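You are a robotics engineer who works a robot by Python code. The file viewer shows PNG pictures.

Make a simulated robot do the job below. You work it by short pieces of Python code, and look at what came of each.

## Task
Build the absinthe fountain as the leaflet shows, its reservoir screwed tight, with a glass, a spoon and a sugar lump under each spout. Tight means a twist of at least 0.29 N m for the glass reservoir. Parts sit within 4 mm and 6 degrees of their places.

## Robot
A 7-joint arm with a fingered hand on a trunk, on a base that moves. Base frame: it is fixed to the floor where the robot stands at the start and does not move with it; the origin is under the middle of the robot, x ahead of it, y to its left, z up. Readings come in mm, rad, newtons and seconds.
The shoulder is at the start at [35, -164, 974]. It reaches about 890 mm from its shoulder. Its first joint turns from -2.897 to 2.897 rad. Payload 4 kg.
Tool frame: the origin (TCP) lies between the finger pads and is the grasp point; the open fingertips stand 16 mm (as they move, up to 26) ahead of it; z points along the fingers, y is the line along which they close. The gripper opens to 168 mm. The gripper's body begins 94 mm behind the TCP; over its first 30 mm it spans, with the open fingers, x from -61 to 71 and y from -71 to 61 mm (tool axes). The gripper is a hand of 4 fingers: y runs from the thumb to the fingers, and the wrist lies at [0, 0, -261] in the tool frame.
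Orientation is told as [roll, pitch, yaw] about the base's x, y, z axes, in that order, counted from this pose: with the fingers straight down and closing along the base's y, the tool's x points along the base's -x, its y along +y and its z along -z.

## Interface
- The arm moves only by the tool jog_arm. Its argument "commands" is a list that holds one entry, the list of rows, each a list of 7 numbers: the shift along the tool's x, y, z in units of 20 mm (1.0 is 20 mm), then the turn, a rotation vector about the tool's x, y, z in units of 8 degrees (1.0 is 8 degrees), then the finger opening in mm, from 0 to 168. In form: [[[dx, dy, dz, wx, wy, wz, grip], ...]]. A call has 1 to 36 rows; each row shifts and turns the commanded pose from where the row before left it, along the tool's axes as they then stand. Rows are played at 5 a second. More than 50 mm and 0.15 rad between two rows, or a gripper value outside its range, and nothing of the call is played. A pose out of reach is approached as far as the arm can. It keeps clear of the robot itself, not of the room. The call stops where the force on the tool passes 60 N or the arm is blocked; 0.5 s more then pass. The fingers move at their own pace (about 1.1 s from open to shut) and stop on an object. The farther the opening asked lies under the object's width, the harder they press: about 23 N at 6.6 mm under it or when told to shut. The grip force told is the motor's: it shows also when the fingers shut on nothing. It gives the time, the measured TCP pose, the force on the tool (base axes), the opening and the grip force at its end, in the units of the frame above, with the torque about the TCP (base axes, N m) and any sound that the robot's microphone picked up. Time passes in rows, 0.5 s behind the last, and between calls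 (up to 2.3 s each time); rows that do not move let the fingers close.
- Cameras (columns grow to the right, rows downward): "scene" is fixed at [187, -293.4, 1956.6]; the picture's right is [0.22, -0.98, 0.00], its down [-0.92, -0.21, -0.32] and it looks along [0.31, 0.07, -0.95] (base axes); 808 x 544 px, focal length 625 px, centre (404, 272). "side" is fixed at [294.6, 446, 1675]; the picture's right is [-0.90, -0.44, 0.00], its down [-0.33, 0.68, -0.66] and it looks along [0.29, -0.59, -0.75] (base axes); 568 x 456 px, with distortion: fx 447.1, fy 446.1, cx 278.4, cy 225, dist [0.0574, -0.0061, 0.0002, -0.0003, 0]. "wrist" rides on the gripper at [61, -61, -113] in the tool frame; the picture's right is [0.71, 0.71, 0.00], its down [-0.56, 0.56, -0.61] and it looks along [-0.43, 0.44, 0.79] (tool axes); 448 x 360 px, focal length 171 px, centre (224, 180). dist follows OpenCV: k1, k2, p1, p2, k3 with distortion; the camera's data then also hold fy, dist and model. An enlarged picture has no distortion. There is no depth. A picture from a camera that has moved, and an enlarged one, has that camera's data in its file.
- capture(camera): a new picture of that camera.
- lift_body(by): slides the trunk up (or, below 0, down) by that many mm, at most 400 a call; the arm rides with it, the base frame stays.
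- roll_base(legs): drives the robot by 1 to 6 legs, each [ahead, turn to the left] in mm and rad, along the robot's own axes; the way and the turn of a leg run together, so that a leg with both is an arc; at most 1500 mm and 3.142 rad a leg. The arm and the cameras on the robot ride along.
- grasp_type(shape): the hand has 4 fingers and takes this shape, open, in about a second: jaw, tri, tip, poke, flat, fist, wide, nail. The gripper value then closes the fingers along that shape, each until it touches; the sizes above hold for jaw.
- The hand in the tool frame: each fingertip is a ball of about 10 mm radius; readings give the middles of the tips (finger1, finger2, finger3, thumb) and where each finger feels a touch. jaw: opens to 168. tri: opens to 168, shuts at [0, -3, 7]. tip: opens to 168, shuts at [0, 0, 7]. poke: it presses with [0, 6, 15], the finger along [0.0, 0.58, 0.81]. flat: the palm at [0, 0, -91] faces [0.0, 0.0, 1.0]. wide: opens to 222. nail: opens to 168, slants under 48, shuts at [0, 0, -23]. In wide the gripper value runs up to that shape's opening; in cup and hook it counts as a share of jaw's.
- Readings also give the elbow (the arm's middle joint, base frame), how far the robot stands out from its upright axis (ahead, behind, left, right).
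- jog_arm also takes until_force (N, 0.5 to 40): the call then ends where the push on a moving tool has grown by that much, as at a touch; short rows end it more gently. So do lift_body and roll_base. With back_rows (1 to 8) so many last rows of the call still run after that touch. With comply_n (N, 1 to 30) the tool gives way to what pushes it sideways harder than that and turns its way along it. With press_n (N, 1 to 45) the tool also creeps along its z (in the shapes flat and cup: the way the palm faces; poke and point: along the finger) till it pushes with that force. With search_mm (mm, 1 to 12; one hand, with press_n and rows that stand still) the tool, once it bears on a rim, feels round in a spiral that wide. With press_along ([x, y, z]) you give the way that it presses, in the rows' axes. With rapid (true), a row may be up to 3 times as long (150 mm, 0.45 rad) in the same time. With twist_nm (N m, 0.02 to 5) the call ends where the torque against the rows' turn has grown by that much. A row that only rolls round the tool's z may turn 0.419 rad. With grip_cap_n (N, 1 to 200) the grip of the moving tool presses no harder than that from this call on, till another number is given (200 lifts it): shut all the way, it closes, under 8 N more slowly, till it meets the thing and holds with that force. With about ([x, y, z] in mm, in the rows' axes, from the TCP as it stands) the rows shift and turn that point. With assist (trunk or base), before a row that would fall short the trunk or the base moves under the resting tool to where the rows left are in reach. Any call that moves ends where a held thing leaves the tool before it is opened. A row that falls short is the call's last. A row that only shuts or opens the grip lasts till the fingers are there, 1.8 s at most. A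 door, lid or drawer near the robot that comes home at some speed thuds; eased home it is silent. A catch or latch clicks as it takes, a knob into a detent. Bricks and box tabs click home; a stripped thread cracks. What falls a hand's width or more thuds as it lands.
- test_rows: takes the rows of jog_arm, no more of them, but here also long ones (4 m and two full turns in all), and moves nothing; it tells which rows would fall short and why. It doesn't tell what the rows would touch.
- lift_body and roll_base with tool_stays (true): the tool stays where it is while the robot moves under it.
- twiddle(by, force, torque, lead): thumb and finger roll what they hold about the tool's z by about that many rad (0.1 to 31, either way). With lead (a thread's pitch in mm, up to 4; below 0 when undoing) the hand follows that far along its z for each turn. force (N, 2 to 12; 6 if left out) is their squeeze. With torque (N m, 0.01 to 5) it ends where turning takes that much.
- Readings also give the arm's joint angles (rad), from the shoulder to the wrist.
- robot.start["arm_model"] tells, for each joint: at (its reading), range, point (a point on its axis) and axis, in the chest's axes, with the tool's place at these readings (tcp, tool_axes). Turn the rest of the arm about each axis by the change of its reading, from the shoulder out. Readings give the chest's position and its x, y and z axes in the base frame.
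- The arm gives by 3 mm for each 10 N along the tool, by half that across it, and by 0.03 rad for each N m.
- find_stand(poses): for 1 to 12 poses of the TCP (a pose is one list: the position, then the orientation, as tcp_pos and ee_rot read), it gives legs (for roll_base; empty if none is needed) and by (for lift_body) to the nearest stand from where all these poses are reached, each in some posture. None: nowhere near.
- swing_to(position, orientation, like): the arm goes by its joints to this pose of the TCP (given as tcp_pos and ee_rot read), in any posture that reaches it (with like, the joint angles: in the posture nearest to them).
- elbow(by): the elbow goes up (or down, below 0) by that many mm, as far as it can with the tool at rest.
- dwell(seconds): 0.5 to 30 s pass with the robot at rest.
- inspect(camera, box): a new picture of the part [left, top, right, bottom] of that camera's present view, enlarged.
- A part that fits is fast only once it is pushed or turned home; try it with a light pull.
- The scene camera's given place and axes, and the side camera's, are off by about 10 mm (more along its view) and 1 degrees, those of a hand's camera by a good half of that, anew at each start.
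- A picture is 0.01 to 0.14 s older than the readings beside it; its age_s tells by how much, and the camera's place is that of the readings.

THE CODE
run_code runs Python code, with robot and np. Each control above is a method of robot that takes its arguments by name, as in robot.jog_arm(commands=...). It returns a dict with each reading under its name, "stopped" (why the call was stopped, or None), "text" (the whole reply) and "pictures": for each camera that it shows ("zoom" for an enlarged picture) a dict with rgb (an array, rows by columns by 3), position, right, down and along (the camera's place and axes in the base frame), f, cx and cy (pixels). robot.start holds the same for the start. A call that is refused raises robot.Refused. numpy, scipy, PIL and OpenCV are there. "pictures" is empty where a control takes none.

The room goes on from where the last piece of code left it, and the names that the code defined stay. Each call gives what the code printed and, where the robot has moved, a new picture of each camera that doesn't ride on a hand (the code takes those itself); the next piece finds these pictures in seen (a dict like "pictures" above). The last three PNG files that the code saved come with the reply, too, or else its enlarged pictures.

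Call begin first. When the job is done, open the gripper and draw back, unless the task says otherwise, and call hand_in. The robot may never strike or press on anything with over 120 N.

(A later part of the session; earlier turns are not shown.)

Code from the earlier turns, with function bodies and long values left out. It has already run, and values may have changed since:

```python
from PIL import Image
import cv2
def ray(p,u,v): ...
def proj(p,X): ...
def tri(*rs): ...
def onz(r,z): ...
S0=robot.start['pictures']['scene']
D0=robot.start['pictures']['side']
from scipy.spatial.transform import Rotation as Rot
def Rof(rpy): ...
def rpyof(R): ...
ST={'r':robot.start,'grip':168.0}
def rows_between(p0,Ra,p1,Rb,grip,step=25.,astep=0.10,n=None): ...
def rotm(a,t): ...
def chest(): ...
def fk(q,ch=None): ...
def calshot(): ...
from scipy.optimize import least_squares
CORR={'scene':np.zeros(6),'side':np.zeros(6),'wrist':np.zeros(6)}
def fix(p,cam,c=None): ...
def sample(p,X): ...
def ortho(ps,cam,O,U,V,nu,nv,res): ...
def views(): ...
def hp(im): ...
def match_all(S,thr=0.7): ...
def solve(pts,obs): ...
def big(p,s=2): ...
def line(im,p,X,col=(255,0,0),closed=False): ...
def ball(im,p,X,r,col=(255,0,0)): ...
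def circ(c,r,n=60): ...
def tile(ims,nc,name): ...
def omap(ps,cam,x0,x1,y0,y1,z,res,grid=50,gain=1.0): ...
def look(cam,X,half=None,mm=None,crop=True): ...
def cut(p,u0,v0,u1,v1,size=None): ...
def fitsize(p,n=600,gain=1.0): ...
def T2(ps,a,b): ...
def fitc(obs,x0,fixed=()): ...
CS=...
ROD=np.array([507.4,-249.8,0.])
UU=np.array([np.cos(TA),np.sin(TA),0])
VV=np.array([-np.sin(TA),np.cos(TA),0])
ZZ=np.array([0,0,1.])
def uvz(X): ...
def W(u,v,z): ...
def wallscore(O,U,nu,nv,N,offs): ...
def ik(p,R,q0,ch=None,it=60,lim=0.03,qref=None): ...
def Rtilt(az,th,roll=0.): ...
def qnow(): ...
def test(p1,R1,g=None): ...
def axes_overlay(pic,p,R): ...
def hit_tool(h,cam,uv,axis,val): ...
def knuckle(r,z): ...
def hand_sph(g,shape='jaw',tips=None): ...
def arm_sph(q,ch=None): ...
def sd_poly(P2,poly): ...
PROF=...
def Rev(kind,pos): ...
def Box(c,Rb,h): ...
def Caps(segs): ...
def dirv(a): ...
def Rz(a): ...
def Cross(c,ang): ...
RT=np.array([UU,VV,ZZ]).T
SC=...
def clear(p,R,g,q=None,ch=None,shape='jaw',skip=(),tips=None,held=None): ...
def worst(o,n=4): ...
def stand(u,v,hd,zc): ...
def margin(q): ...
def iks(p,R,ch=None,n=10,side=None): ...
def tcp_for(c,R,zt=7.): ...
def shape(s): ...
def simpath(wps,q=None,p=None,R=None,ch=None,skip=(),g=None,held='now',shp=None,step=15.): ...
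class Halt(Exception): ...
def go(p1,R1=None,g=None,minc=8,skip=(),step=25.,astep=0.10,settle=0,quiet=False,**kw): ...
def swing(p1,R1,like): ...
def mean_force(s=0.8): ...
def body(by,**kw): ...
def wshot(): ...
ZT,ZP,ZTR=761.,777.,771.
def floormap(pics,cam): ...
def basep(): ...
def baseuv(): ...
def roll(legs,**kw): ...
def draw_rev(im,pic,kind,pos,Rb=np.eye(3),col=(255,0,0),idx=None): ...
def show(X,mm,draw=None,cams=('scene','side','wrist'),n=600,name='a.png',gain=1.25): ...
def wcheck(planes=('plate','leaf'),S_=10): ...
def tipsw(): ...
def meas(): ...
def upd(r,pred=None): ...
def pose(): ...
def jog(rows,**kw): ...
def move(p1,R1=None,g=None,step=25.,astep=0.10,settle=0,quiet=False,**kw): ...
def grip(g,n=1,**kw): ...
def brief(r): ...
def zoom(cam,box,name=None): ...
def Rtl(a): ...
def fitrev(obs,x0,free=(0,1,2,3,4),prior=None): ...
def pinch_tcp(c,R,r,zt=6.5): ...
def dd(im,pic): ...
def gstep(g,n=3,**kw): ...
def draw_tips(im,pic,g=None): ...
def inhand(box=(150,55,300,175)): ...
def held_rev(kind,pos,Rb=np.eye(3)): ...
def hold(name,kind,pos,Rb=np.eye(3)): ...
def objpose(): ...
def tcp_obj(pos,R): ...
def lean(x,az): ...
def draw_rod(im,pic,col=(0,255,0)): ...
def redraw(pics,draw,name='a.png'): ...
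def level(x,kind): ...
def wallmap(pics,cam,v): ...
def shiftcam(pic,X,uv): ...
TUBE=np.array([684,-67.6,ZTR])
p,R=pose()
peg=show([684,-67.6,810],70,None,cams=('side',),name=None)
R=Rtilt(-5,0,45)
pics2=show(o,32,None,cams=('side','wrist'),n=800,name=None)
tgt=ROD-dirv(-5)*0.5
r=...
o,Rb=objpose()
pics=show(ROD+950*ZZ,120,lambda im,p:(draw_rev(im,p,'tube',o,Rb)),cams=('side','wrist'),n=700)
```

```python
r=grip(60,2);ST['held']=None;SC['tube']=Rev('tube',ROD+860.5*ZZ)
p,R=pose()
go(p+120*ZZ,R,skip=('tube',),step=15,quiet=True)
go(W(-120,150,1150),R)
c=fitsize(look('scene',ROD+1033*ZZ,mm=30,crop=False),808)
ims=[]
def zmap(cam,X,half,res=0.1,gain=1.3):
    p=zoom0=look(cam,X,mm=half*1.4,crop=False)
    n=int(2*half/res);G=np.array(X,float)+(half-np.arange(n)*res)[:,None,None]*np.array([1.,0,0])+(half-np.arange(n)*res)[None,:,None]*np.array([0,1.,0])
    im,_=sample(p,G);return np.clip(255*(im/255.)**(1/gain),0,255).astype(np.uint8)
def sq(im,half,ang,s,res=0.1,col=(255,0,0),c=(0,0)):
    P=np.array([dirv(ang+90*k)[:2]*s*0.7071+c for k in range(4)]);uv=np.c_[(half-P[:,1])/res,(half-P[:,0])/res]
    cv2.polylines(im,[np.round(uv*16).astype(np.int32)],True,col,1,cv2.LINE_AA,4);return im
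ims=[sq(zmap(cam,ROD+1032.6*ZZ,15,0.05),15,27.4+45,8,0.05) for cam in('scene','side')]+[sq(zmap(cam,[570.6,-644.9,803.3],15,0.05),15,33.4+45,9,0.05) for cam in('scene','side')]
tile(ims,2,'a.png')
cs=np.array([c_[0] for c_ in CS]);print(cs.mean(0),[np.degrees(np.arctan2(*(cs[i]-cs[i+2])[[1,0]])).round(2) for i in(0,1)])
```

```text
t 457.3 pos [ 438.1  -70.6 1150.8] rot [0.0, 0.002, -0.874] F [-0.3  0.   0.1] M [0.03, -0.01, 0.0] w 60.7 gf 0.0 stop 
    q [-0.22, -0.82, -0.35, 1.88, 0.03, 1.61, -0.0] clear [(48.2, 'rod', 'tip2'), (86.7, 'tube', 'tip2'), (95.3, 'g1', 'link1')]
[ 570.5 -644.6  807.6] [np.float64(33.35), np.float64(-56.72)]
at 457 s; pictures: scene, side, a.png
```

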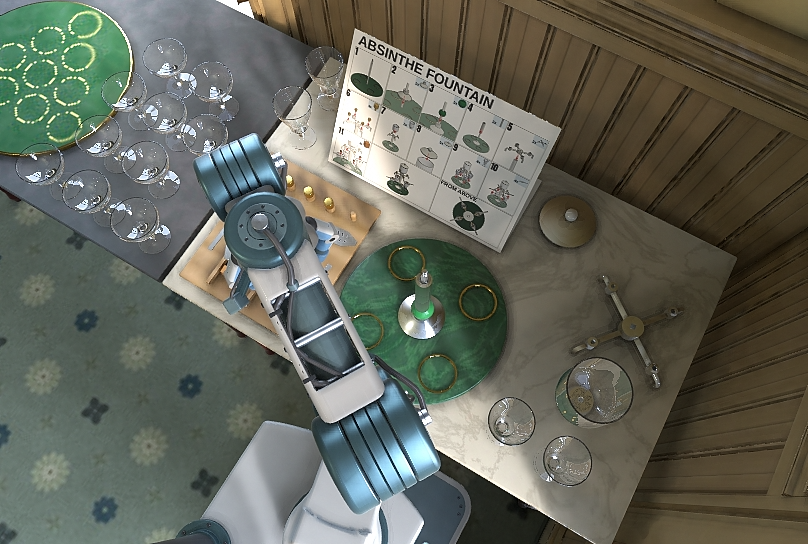

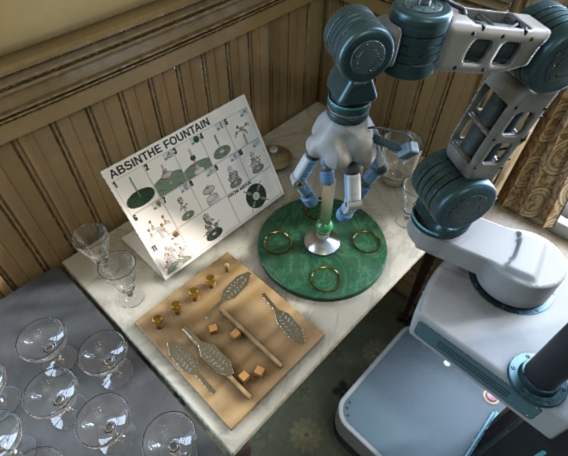

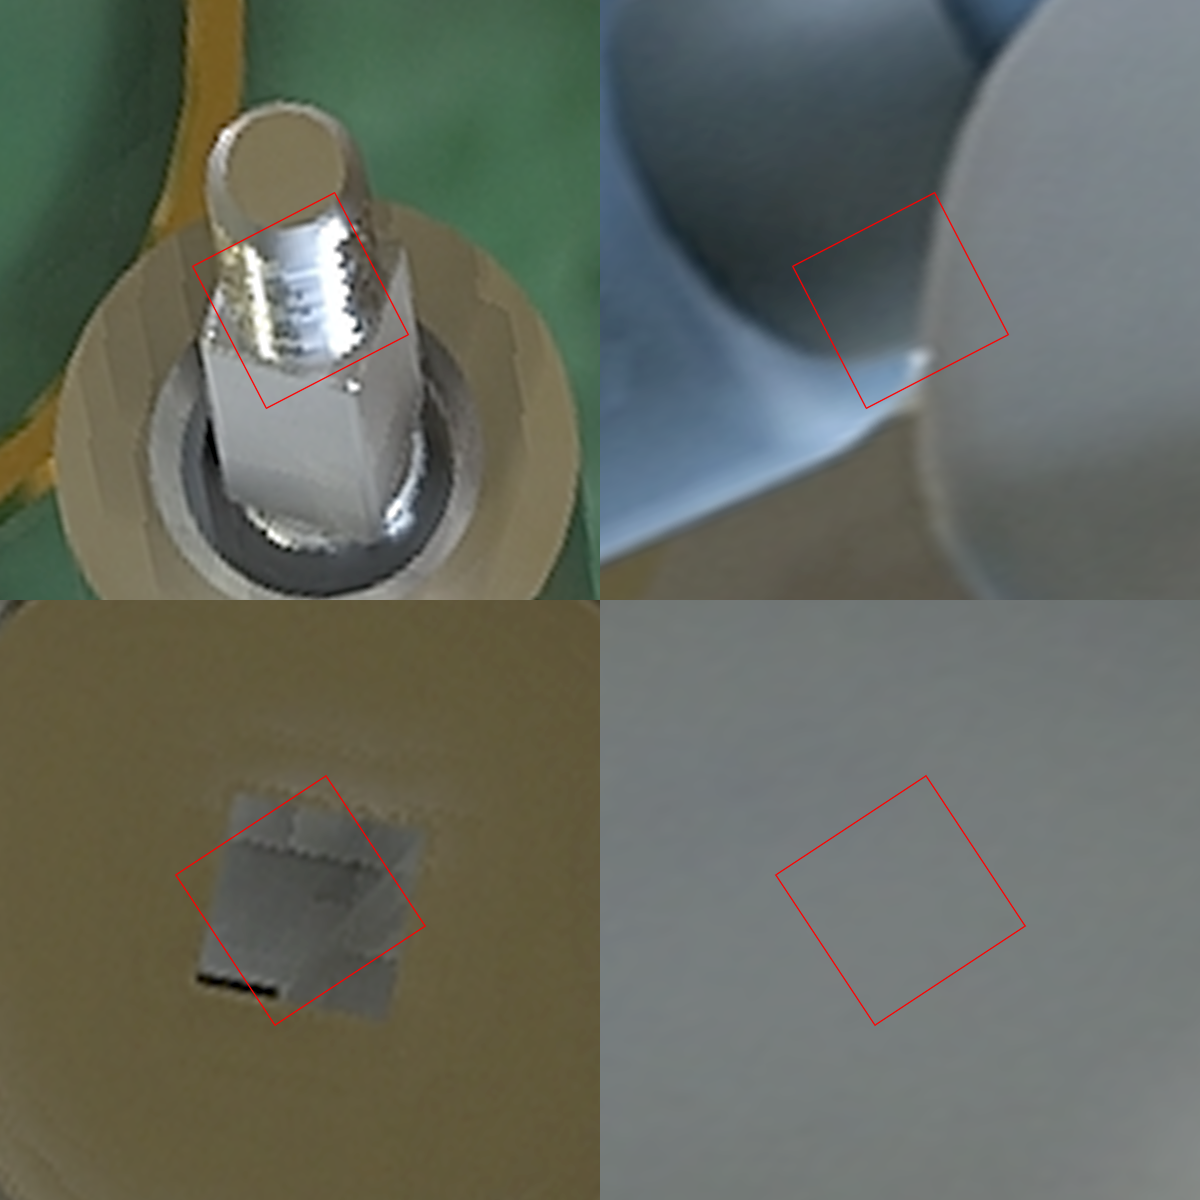

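```python
CR=np.array([570.5,-645.0,ZT+20])
def draw_cross(im,pic,c,ang,Rb=np.eye(3),col=(255,0,0)):
    line(im,pic,c+circ([0,0,22],21)@Rb.T,col)
    line(im,pic,c+np.array([dirv(ang+90*k)*6.9+22*ZZ for k in range(5)])@Rb.T,col)
    for k in range(4): line(im,pic,c+circ(dirv(ang+90*k)*84.3+23.5*ZZ,9.3)@Rb.T,col)
R=Rtilt(-56.6,0,45)
go(W(0,-120,1150),Rtilt(-30,0,45),g=62,quiet=True)
go(tcp_for(CR+260*ZZ,R),R)
go(tcp_for(CR+60*ZZ,R),R,settle=1)
pics=show(CR+20*ZZ,45,lambda im,p:(draw_cross(im,p,CR,33.35),draw_tips(im,p)),cams=('side','wrist'),n=700)
```

```text
t 464.0 pos [ 570.8 -645.2 1049.5] rot [0.0, -0.002, -1.774] F [-0.4  0.1  0.8] M [0.0, 0.03, 0.01] w 62.2 gf 0.1 stop 
    q [0.49, -0.07, 0.67, 0.95, 0.02, 1.52, -0.55] clear [(81.1, 'rail', 'knuckle2'), (88.1, 'g1', 'link1'), (92.9, 'wallR', 'knuckle2')]
t 466.3 pos [ 571.1 -646.   847.8] rot [0.0, -0.002, -1.774] F [ 0.2  0.2 -0.1] M [-0.01, -0.05, 0.03] w 62.2 gf 0.0 stop 
    q [0.5, -0.07, 0.88, 1.3, 0.0, 0.95, -0.53] clear [(32.1, 'cross', 'tip0'), (37.0, 'res', 'knuckle3'), (69.5, 'table', 'tip0')]
at 466 s; pictures: scene, side, a.png
```

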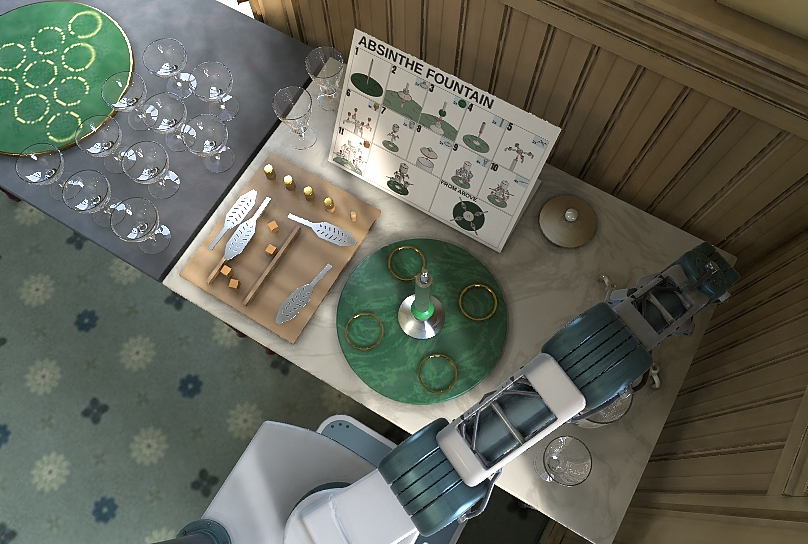

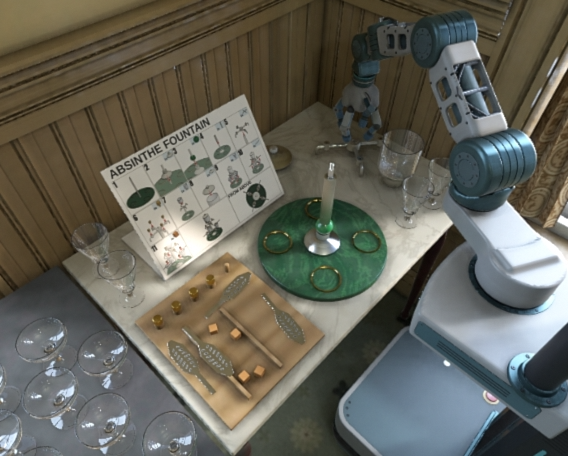

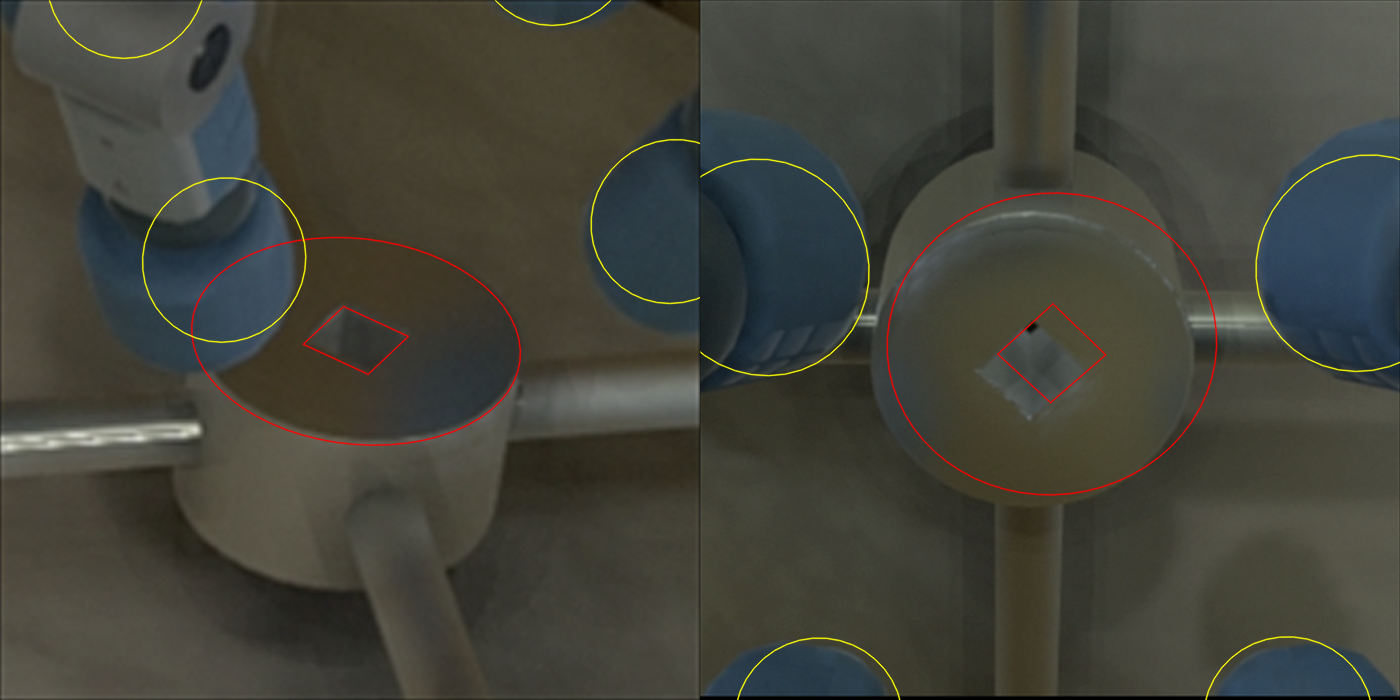

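```python
X00=np.array([507.4,-249.8,950.])
def sim(X): X=np.array(X,float);return X+np.array([-0.3,-1.1,0])+0.005*(X-X00)
for cam,c0 in(('scene',S0),('side',D0)):
    q=fix(c0,cam);Rm=np.array([c0['right'],c0['down'],c0['along']]);CORR[cam][:3]+=Rm@(sim(q['position'])-q['position'])
ROD=sim(ROD+950*ZZ)*[1,1,0];ZT,ZP,ZTR=760.,776.,770.
for k,f in list(SC.items()):
    if hasattr(f,'kind'): SC[k]=Rev(f.kind,sim(f.pos))
SC.update({'table':Box(W(122,0,ZT-50),RT,[320,493,50]),'table2':Box(W(122,1000,ZT-50),RT,[330,505,50]),'tray':Box(W(-5.5,329,ZT+5),RT,[165,140,5])})
CR=sim(CR);SC['cross']=Cross(CR,33.35);RINGS=[27.4,117.4,-152.6,-62.6];RR=115.2
print(ROD,CR,{k:f.pos for k,f in SC.items() if hasattr(f,'kind')})
go(tcp_for(CR+40*ZZ-dirv(0)*0.8,R),R,quiet=True)
go(tcp_for(CR+12*ZZ-dirv(0)*0.8,R),R,step=4,skip=('cross',),until_force=2.5)
gstep(46,2,grip_cap_n=6);gstep(0,4,grip_cap_n=16)
pics=show(CR+20*ZZ,45,lambda im,p:(draw_cross(im,p,CR,33.35)),cams=('side','wrist'),n=700)
```

```text
[ 507.1 -250.9    0. ] [ 570.5 -648.1  780.2] {'plate': array([ 507.1, -250.9,  760.2]), 'rod': array([ 507.1, -250.9,  776.2]), 'lid': array([ 776. , -502.2,  760.2]), 'res': array([ 415. , -573. ,  760.2]), 'g1': array([ 334.3, -441.1,  760.2]), 'g2': array([ 292.3, -540.8,  760.2]), 'g3': array([961.1,  55.4, 760.2]), 'g4': array([854. ,  92.7, 760.2]), 'key0': array([742.5, 127.8, 786.3]), 'sock0': array([742.5, 127.8, 770.2]), 'key1': array([727.2,  80.8, 786.3]), 'sock1': array([727.2,  80.8, 770.2]), 'key2': array([711.9,  33.2, 786.3]), 'sock2': array([711.9,  33.2, 770.2]), 'key3': array([696.3, -14.3, 786.3]), 'sock3': array([696.3, -14.3, 770.2]), 'foot': array([ 507.1, -250.9,  775.6]), 'ball': array([ 507.1, -250.9,  825.9]), 'peg': array([684.6, -67.8, 770.1]), 'tube': array([ 507.1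, -250.9,  860.1])}
t 469.0 pos [ 569.8 -648.3  799.2] rot [0.0, -0.002, -1.774] F [-0.4  0.2  0.5] M [0.03, 0.02, -0.02] w 62.2 gf 0.1 stop 
    q [0.5, -0.07, 1.0, 1.28, 0.0, 0.86, -0.54] clear [(21.7, 'table', 'tip0'), (28.2, 'res', 'cam'), (89.0, 'g1', 'link1')]
46 w 46.7 gf 0.1 F [-0.7, 0.3, 0.1] tips [[31.5, 0.4, 7.2], [-0.3, 31.4, 6.1], [-31.3, -0.1, 5.3], [0.7, -31.8, 6.9]] touch None
0 w 40.3 gf 15.4 F [0.7, 0.4, -0.1] tips [[28.4, 0.4, 5.6], [0.1, 27.7, 6.5], [-27.2, -0.1, 6.1], [0.0, -28.1, 6.6]] touch [[20.8, -0.4, 6.2], [0.2, 20.7, 6.2], [-21.2, -0.5, 5.6], [-0.5, -21.6, 5.7]]
at 472 s; pictures: scene, side, a.png
```

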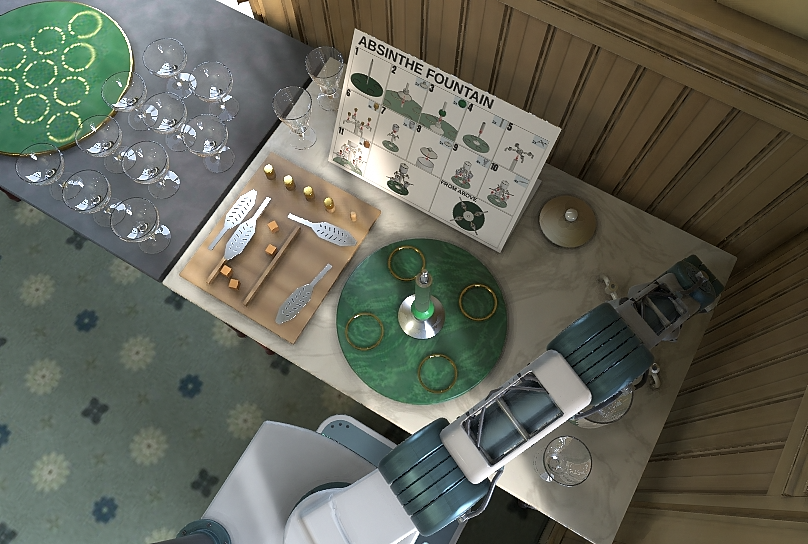

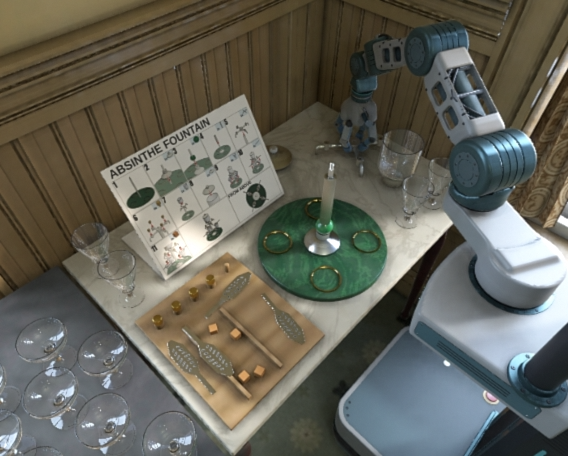

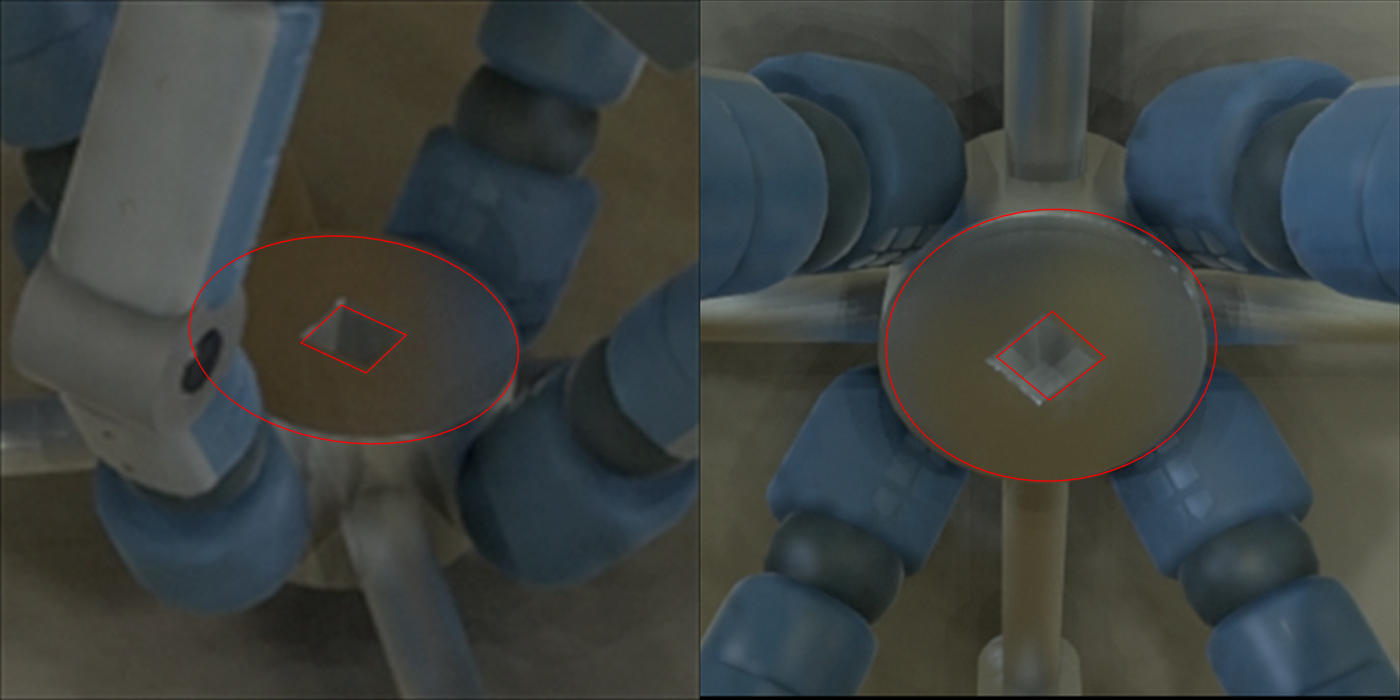

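```python
def hold_cross(c,ang,Rb=np.eye(3)):
    p,R=pose();SC.pop('cross',None);C=[];rr=[]
    for k in range(4):
        d=dirv(ang+90*k)
        for s in np.arange(20,110,10): C.append(d*s+11*ZZ);rr.append(5.5)
        C+=[d*84.7+6*ZZ,d*84.7+16*ZZ,d*115+2*ZZ,d*115-8*ZZ,d*115-16*ZZ];rr+=[9.5,9.5,4.5,4.5,4.5]
    C=np.array(C)@Rb.T+c
    ST['held']=((C-p)@R,np.array(rr));ST['obj']=(R.T@(c-p),R.T@Rb@Rz(ang))
hold_cross(CR,33.35)
p,R=pose()
go(p+25*ZZ,R,step=5,skip=('table',),quiet=True);print(mean_force())
go(p+320*ZZ,R,step=20)
R=Rtilt(27.4,0,45)
go(tcp_obj(ROD+1095*ZZ,R),R,step=20,astep=0.08)
go(tcp_obj(ROD+1058*ZZ,R),R,step=10,settle=2,minc=3)
o,Rb=objpose();print(o-ROD,np.degrees(np.arctan2(Rb[1,0],Rb[0,0])))
pics=show(o+10*ZZ,130,None,n=900,name=None,cams=('scene','side','wrist'))
redraw(pics[:2],lambda im,p:(draw_cross(im,p,o,0,Rb),draw_rod(im,p)),'a.png')
pics2=show(o+5*ZZ,40,None,n=800,name=None,cams=('side','wrist'))
redraw(pics2,lambda im,p:(draw_cross(im,p,o,0,Rb),line(im,p,o+circ([0,0,0],21)@Rb.T),draw_rod(im,p)),'b.png')
```

```text
(array([ 0. , -0.2, -1.9]), array([ 0., -0.,  0.]))
t 477.4 pos [ 569.4 -648.4 1119.7] rot [0.001, -0.002, -1.774] F [ 0.1 -0.4 -2.8] M [0.01, -0.01, 0.0] w 40.4 gf 15.7 stop 
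    q [0.45, -0.01, 0.87, 0.34, -0.0, 1.93, -0.55] clear [(34.1, 'res', 'held'), (38.9, 'table', 'held'), (66.1, 'rail', 'held')]
t 482.3 pos [ 506.3 -251.2 1113.8] rot [-0.001, 0.001, -0.307] F [ 1.4  0.6 -2.5] M [-0.01, 0.01, -0.02] w 39.1 gf 15.8 stop 
    q [0.41, -0.94, -0.13, 1.82, -0.01, 1.46, -1.04] clear [(27.0, 'rod', 'held'), (66.9, 'tube', 'held'), (75.5, 'rail', 'held')]
t 484.0 pos [ 507.6 -251.2 1076.9] rot [0.001, 0.001, -0.307] F [ 0.1 -0.5 -2.5] M [0.02, 0.01, 0.01] w 39.0 gf 16.3 stop 
    q [0.43, -0.96, -0.11, 1.93, -0.0, 1.33, -1.04] clear [(19.2, 'rod', 'held'), (52.3, 'tube', 'tip0'), (89.4, 'g1', 'link1')]
[   0.1    0.4 1057.9] 117.39541391847257
at 484 s; pictures: scene, side, a.png, b.png
```

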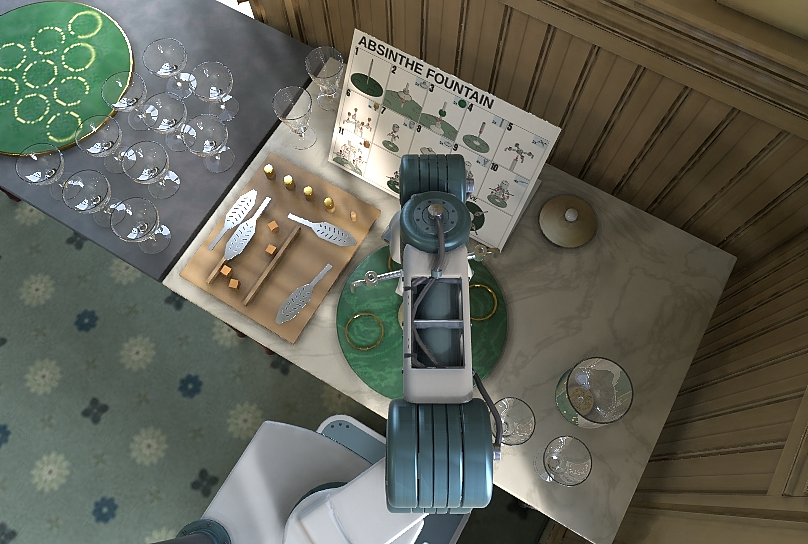

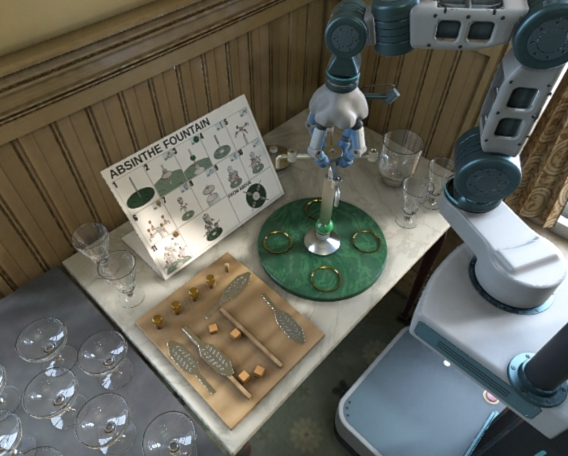

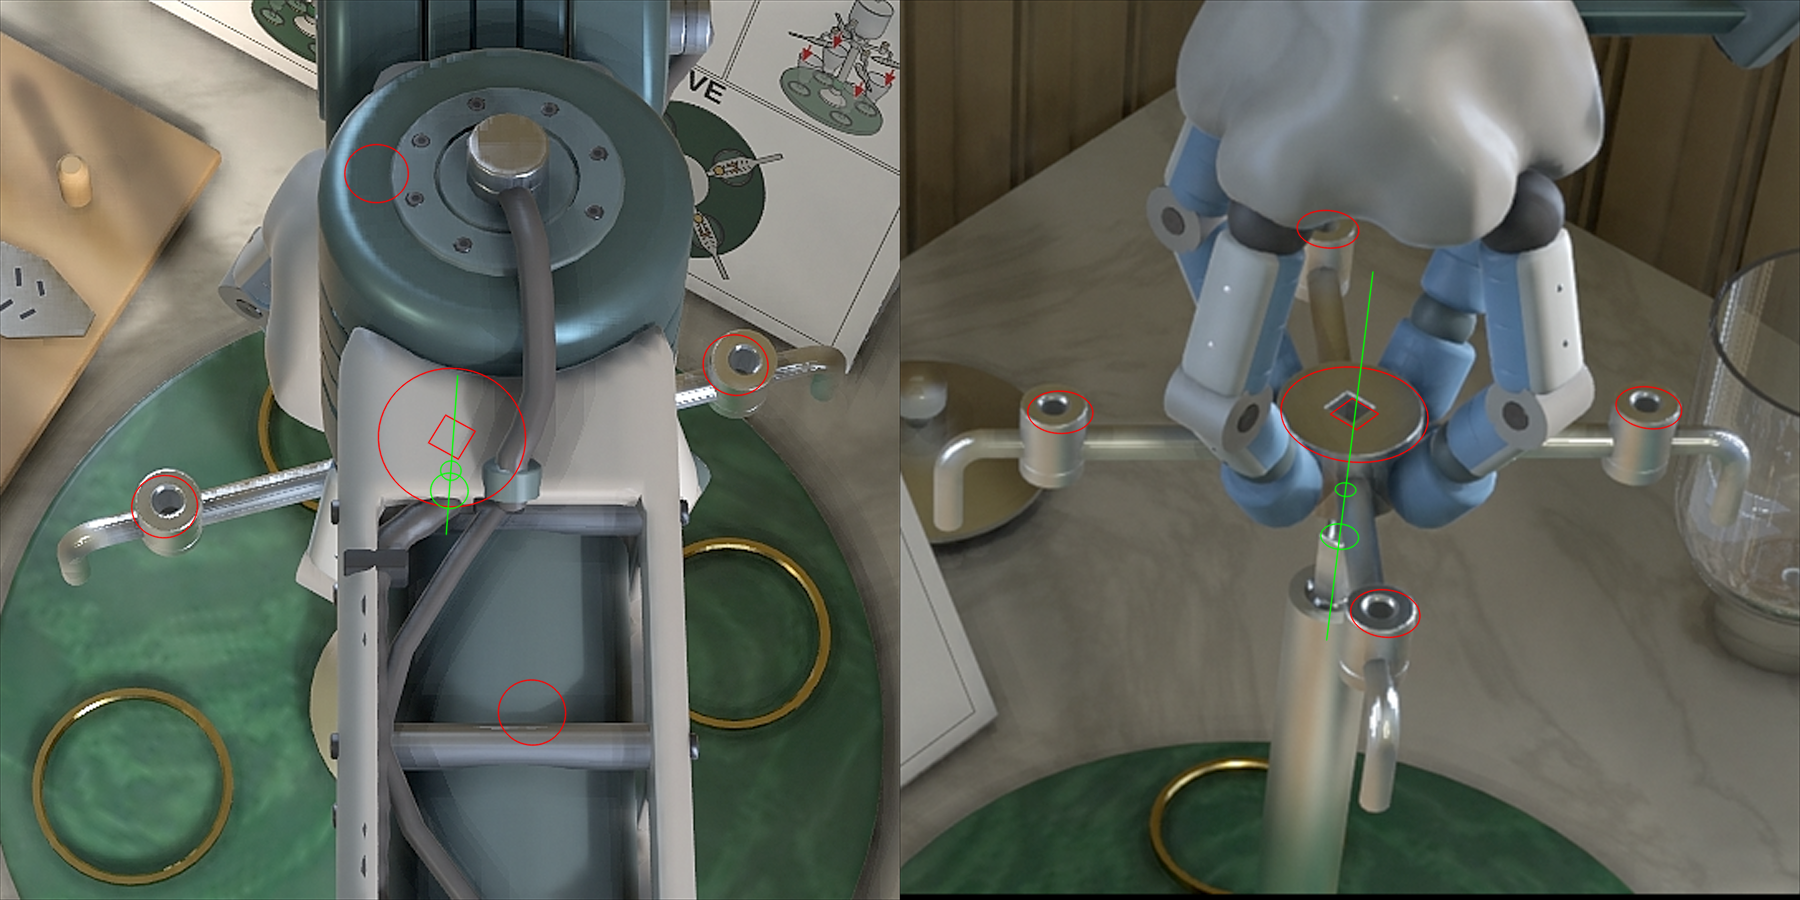

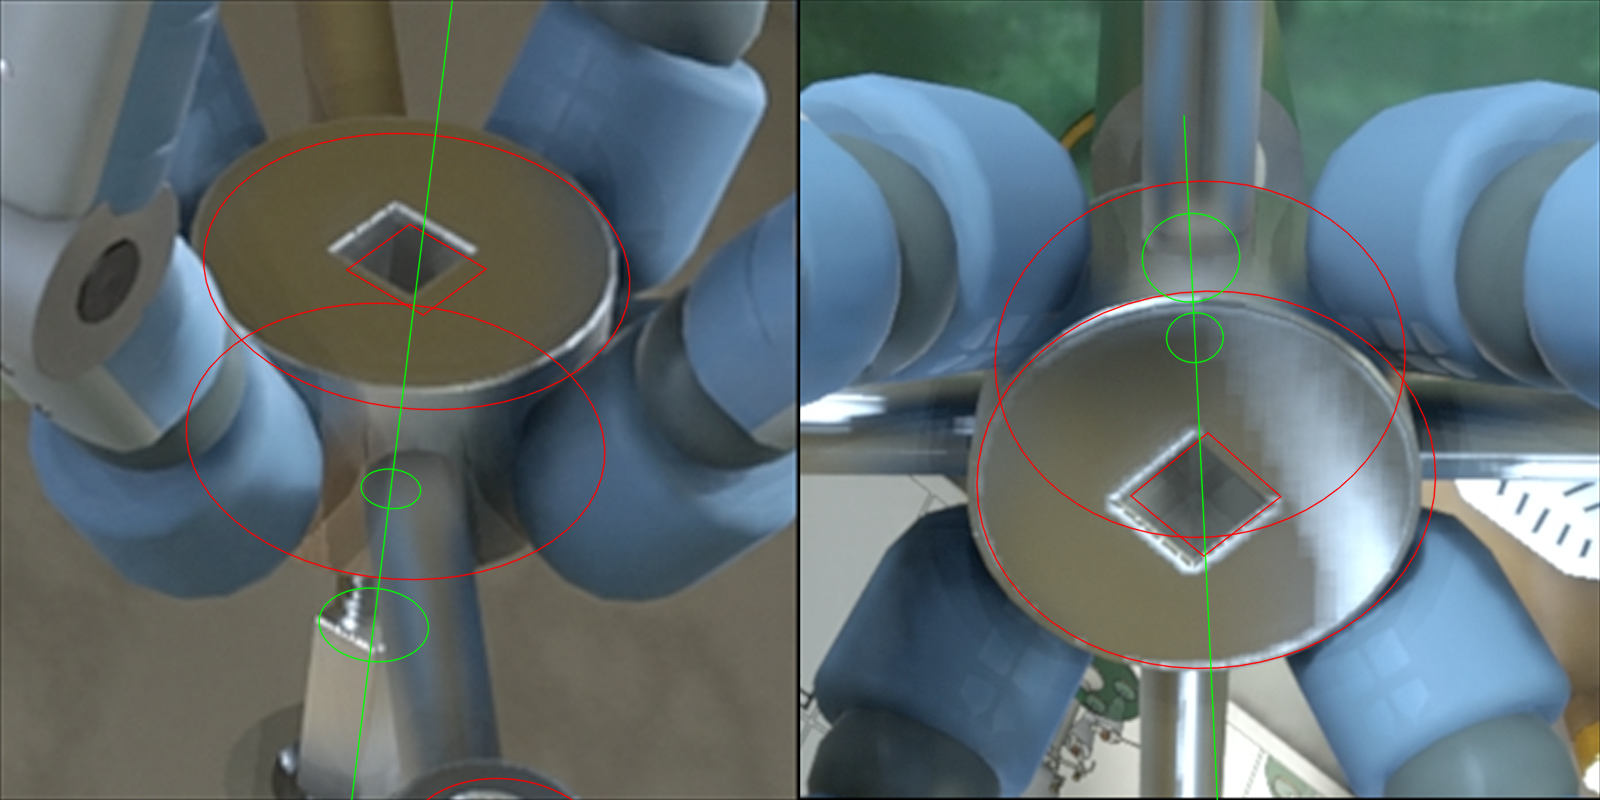

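```python
def fitpts(obs,c0,Rb0,prior=0.0):
    """obs: [(pic,body point,(u,v))]"""
    def f(x):
        Rb=Rot.from_rotvec(x[3:]).as_matrix()@Rb0;out=[]
        for pic,P,uv in obs:
            X=x[:3]+Rb@np.array(P,float);out+=list((proj(pic,X)[0]-np.array(uv))*((X-pic['position'])@pic['along'])/pic['f'])
        return np.r_[out,x[3:5]*prior]
    s=least_squares(f,np.r_[c0,0,0,0],x_scale=[1,1,1,.02,.02,.02])
    return s.x[:3],Rot.from_rotvec(s.x[3:]).as_matrix()@Rb0,round(float(np.abs(s.fun).max()),2)
def sock(k): return dirv(90*k)*84.7+23.4*ZZ
def ang_of(Rb): return float(np.degrees(np.arctan2(Rb[1,0],Rb[0,0])))
s_,a,w_=pics
c,Rb,e=fitpts([(s_,sock(1),(167,501)),(s_,sock(3),(744,358)),(a,sock(0),(153,406)),(a,sock(1),(478,607)),(a,sock(2),(743,403)),(pics2[0],22*ZZ,(403,250))],o,Rz(27.4))
print(c-ROD,ang_of(Rb),np.degrees(Rb[:2,2]),e)
p,R=pose();hold_cross(c,0,Rb)
R=Rz(27.4)@ST['obj'][1].T
go(tcp_obj(ROD+1055*ZZ,R),R,step=2,settle=1,minc=0)
o,Rb=objpose()
pics2=show(o+5*ZZ,40,lambda im,p:(draw_cross(im,p,o,0,Rb),draw_rod(im,p)),n=700,cams=('side','wrist'))
```

```text
[   2.4   -0.7 1058.4] 27.32367121089132 [-0.1 -0.1] 0.5
t 485.4 pos [ 505.6 -250.6 1073.5] rot [0.001, -0.001, -0.307] F [-0.6 -1.3 -1.6] M [0.02, -0.01, 0.0] w 39.0 gf 15.9 stop 
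    q [0.43, -0.97, -0.12, 1.94, -0.0, 1.32, -1.03] clear [(17.0, 'rod', 'held'), (48.5, 'tube', 'tip2'), (89.5, 'g1', 'link1')]
at 485 s; pictures: scene, side, a.png
```

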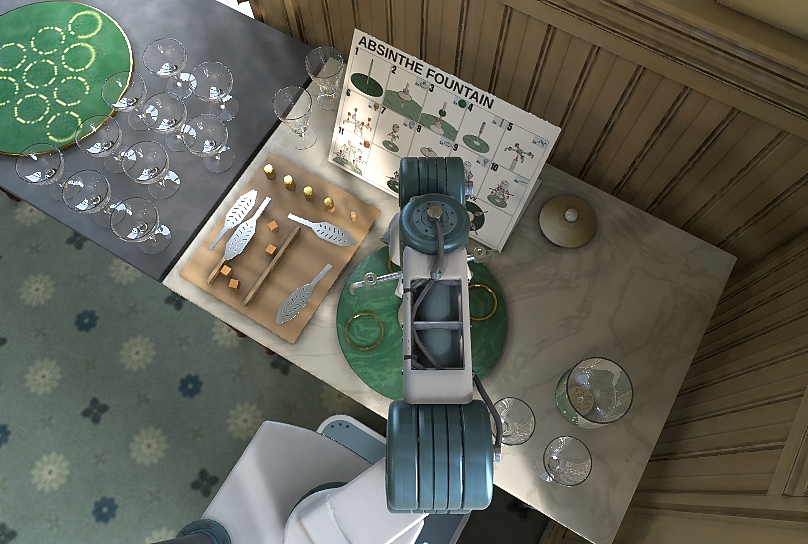

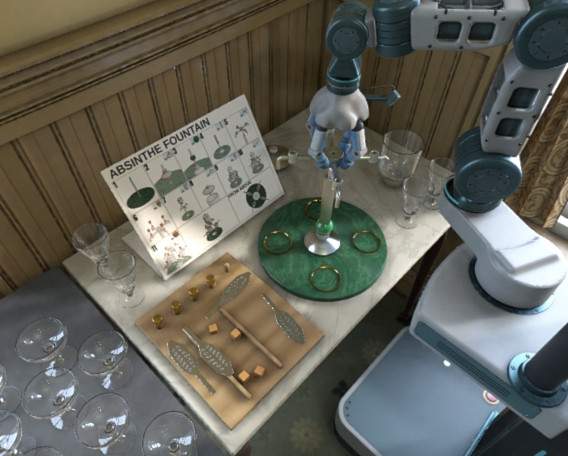

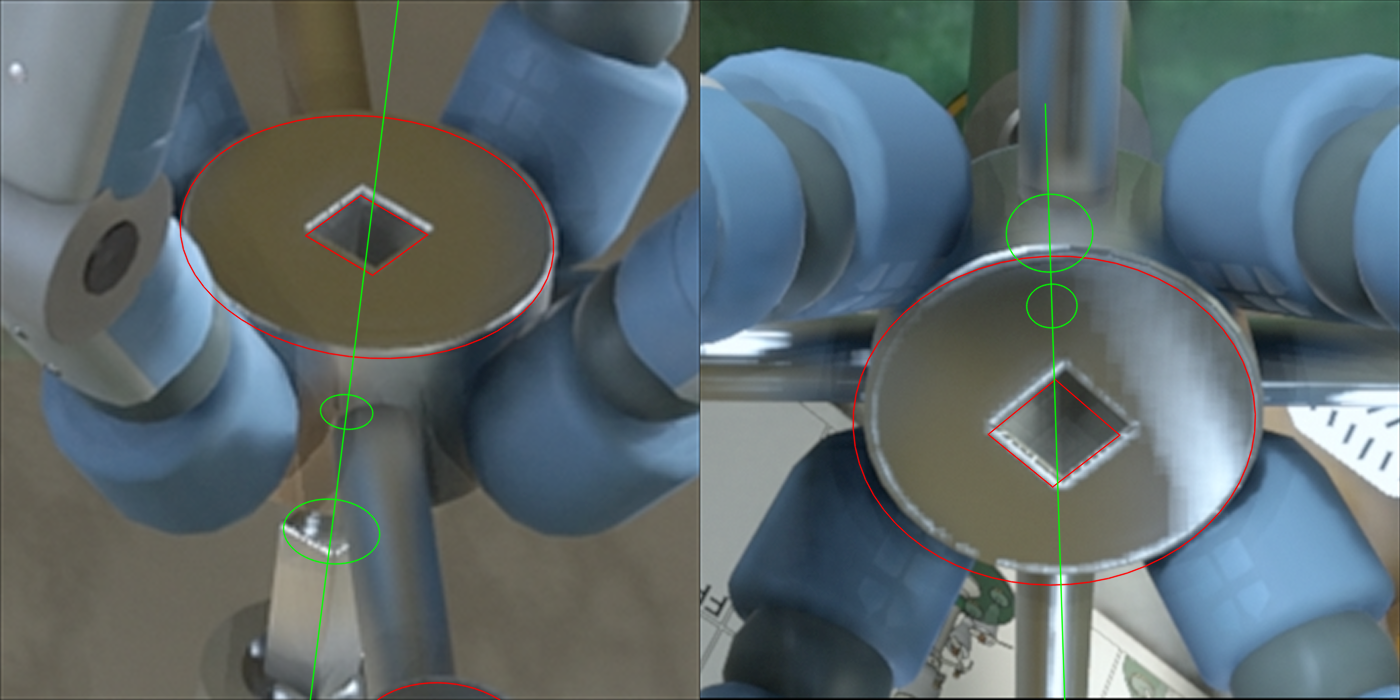

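```python
r=go(tcp_obj(ROD+1006*ZZ,R),R,step=1.5,skip=('rod','tube'),until_force=3)
o,Rb=objpose();print(o-ROD,mean_force())
pics2=show(o+15*ZZ,40,lambda im,p:(draw_cross(im,p,o,0,Rb),draw_rod(im,p)),n=700,cams=('side','wrist'))
```

```text
t 492.1 pos [ 506.1 -250.9 1030.3] rot [-0.001, 0.001, -0.307] F [-0.6 -0.2 -2.8] M [0.0, -0.01, 0.0] w 39.3 gf 15.4 stop stopped in row 31: the force on the tool changed by as much 
    q [0.44, -0.98, -0.08, 2.05, -0.0, 1.17, -1.03] clear [(89.3, 'g1', 'link1'), (146.8, 'g2', 'link1'), (147.8, 'ball', 'tip2')]
[   0.8   -0.4 1011.8] (array([ 0.3, -0.4, -1.5]), array([ 0., -0., -0.]))
at 493 s; pictures: scene, side, a.png
```

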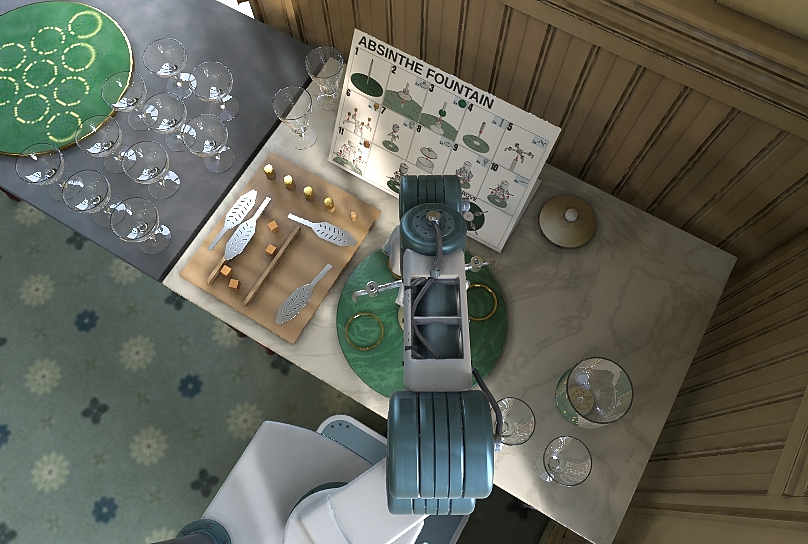

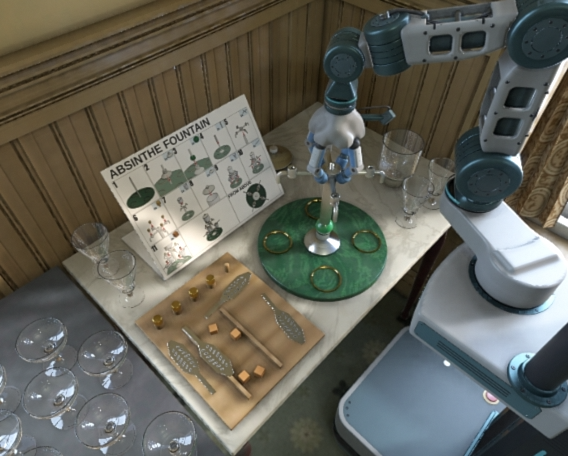

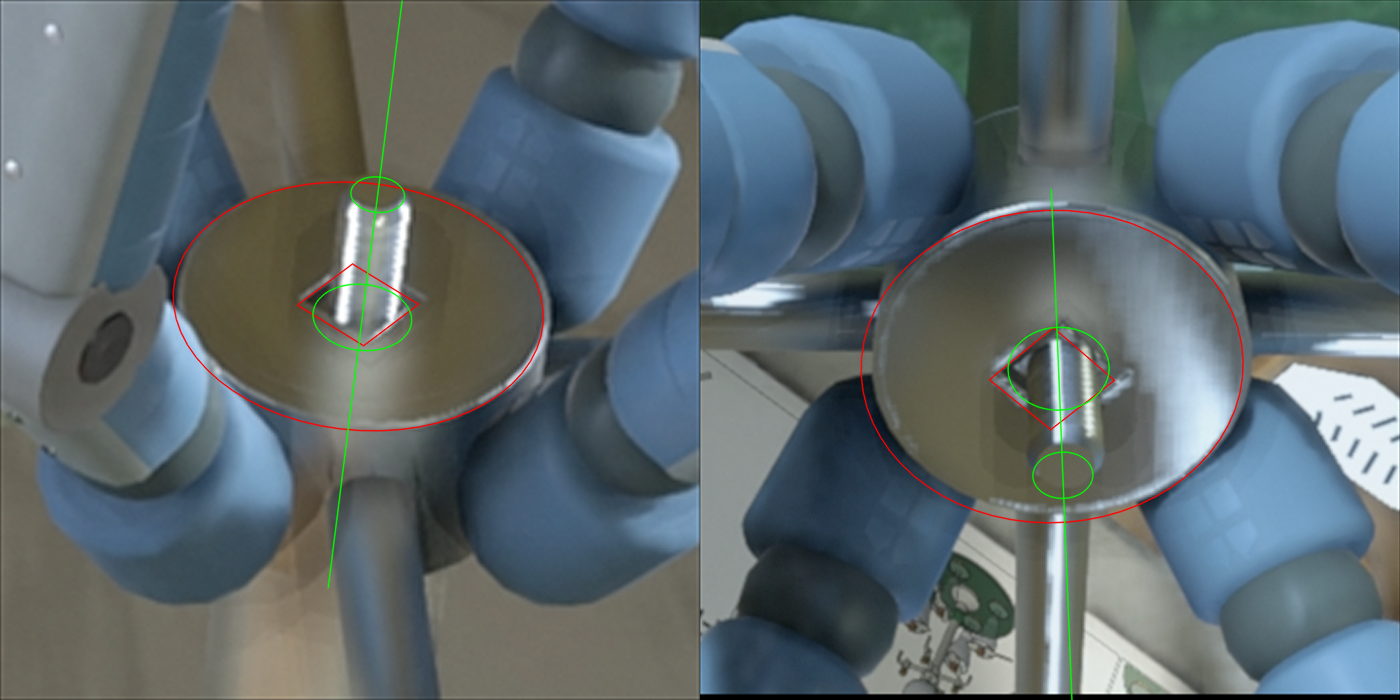

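```python
p,R=pose()
r=move(p-5*ZZ,R,step=0.5,until_force=6,settle=1);print(objpose()[0]-ROD,mean_force())
r=grip(62,2);ST['held']=None;SC['cross']=Cross(ROD+1011*ZZ,27.4)
p,R=pose()
go(p+70*ZZ,R,skip=('cross',),step=10,quiet=True)
go(W(60,330,1150),Rtilt(20,0,45))
pics=show(ROD+1030*ZZ,125,lambda im,p:draw_cross(im,p,ROD+1011*ZZ,27.4),n=900,cams=('scene','side'))
```

```text
t 495.1 pos [ 506.8 -250.7 1030.2] rot [-0.001, 0.001, -0.307] F [ 0.2  0.  -1.5] M [0.01, 0.02, 0.02] w 39.1 gf 15.5 stop stopped in row 8: the force on the tool changed by as much a
[   1.5   -0.2 1011.8] (array([ 0., -1., -2.]), array([-0.,  0.,  0.]))
t 502.5 pos [ 663.2   45.8 1149.8] rot [-0.002, 0.0, -0.437] F [ 0.2 -1.1  0. ] M [0.02, -0.01, 0.01] w 63.4 gf 0.0 stop 
    q [-0.72, -0.02, 0.63, 0.67, -0.01, 1.84, -0.7] clear [(38.0, 'rod', 'tip3'), (52.5, 'cross', 'tip3'), (77.2, 'tube', 'tip3')]
at 503 s; pictures: scene, side, a.png
```

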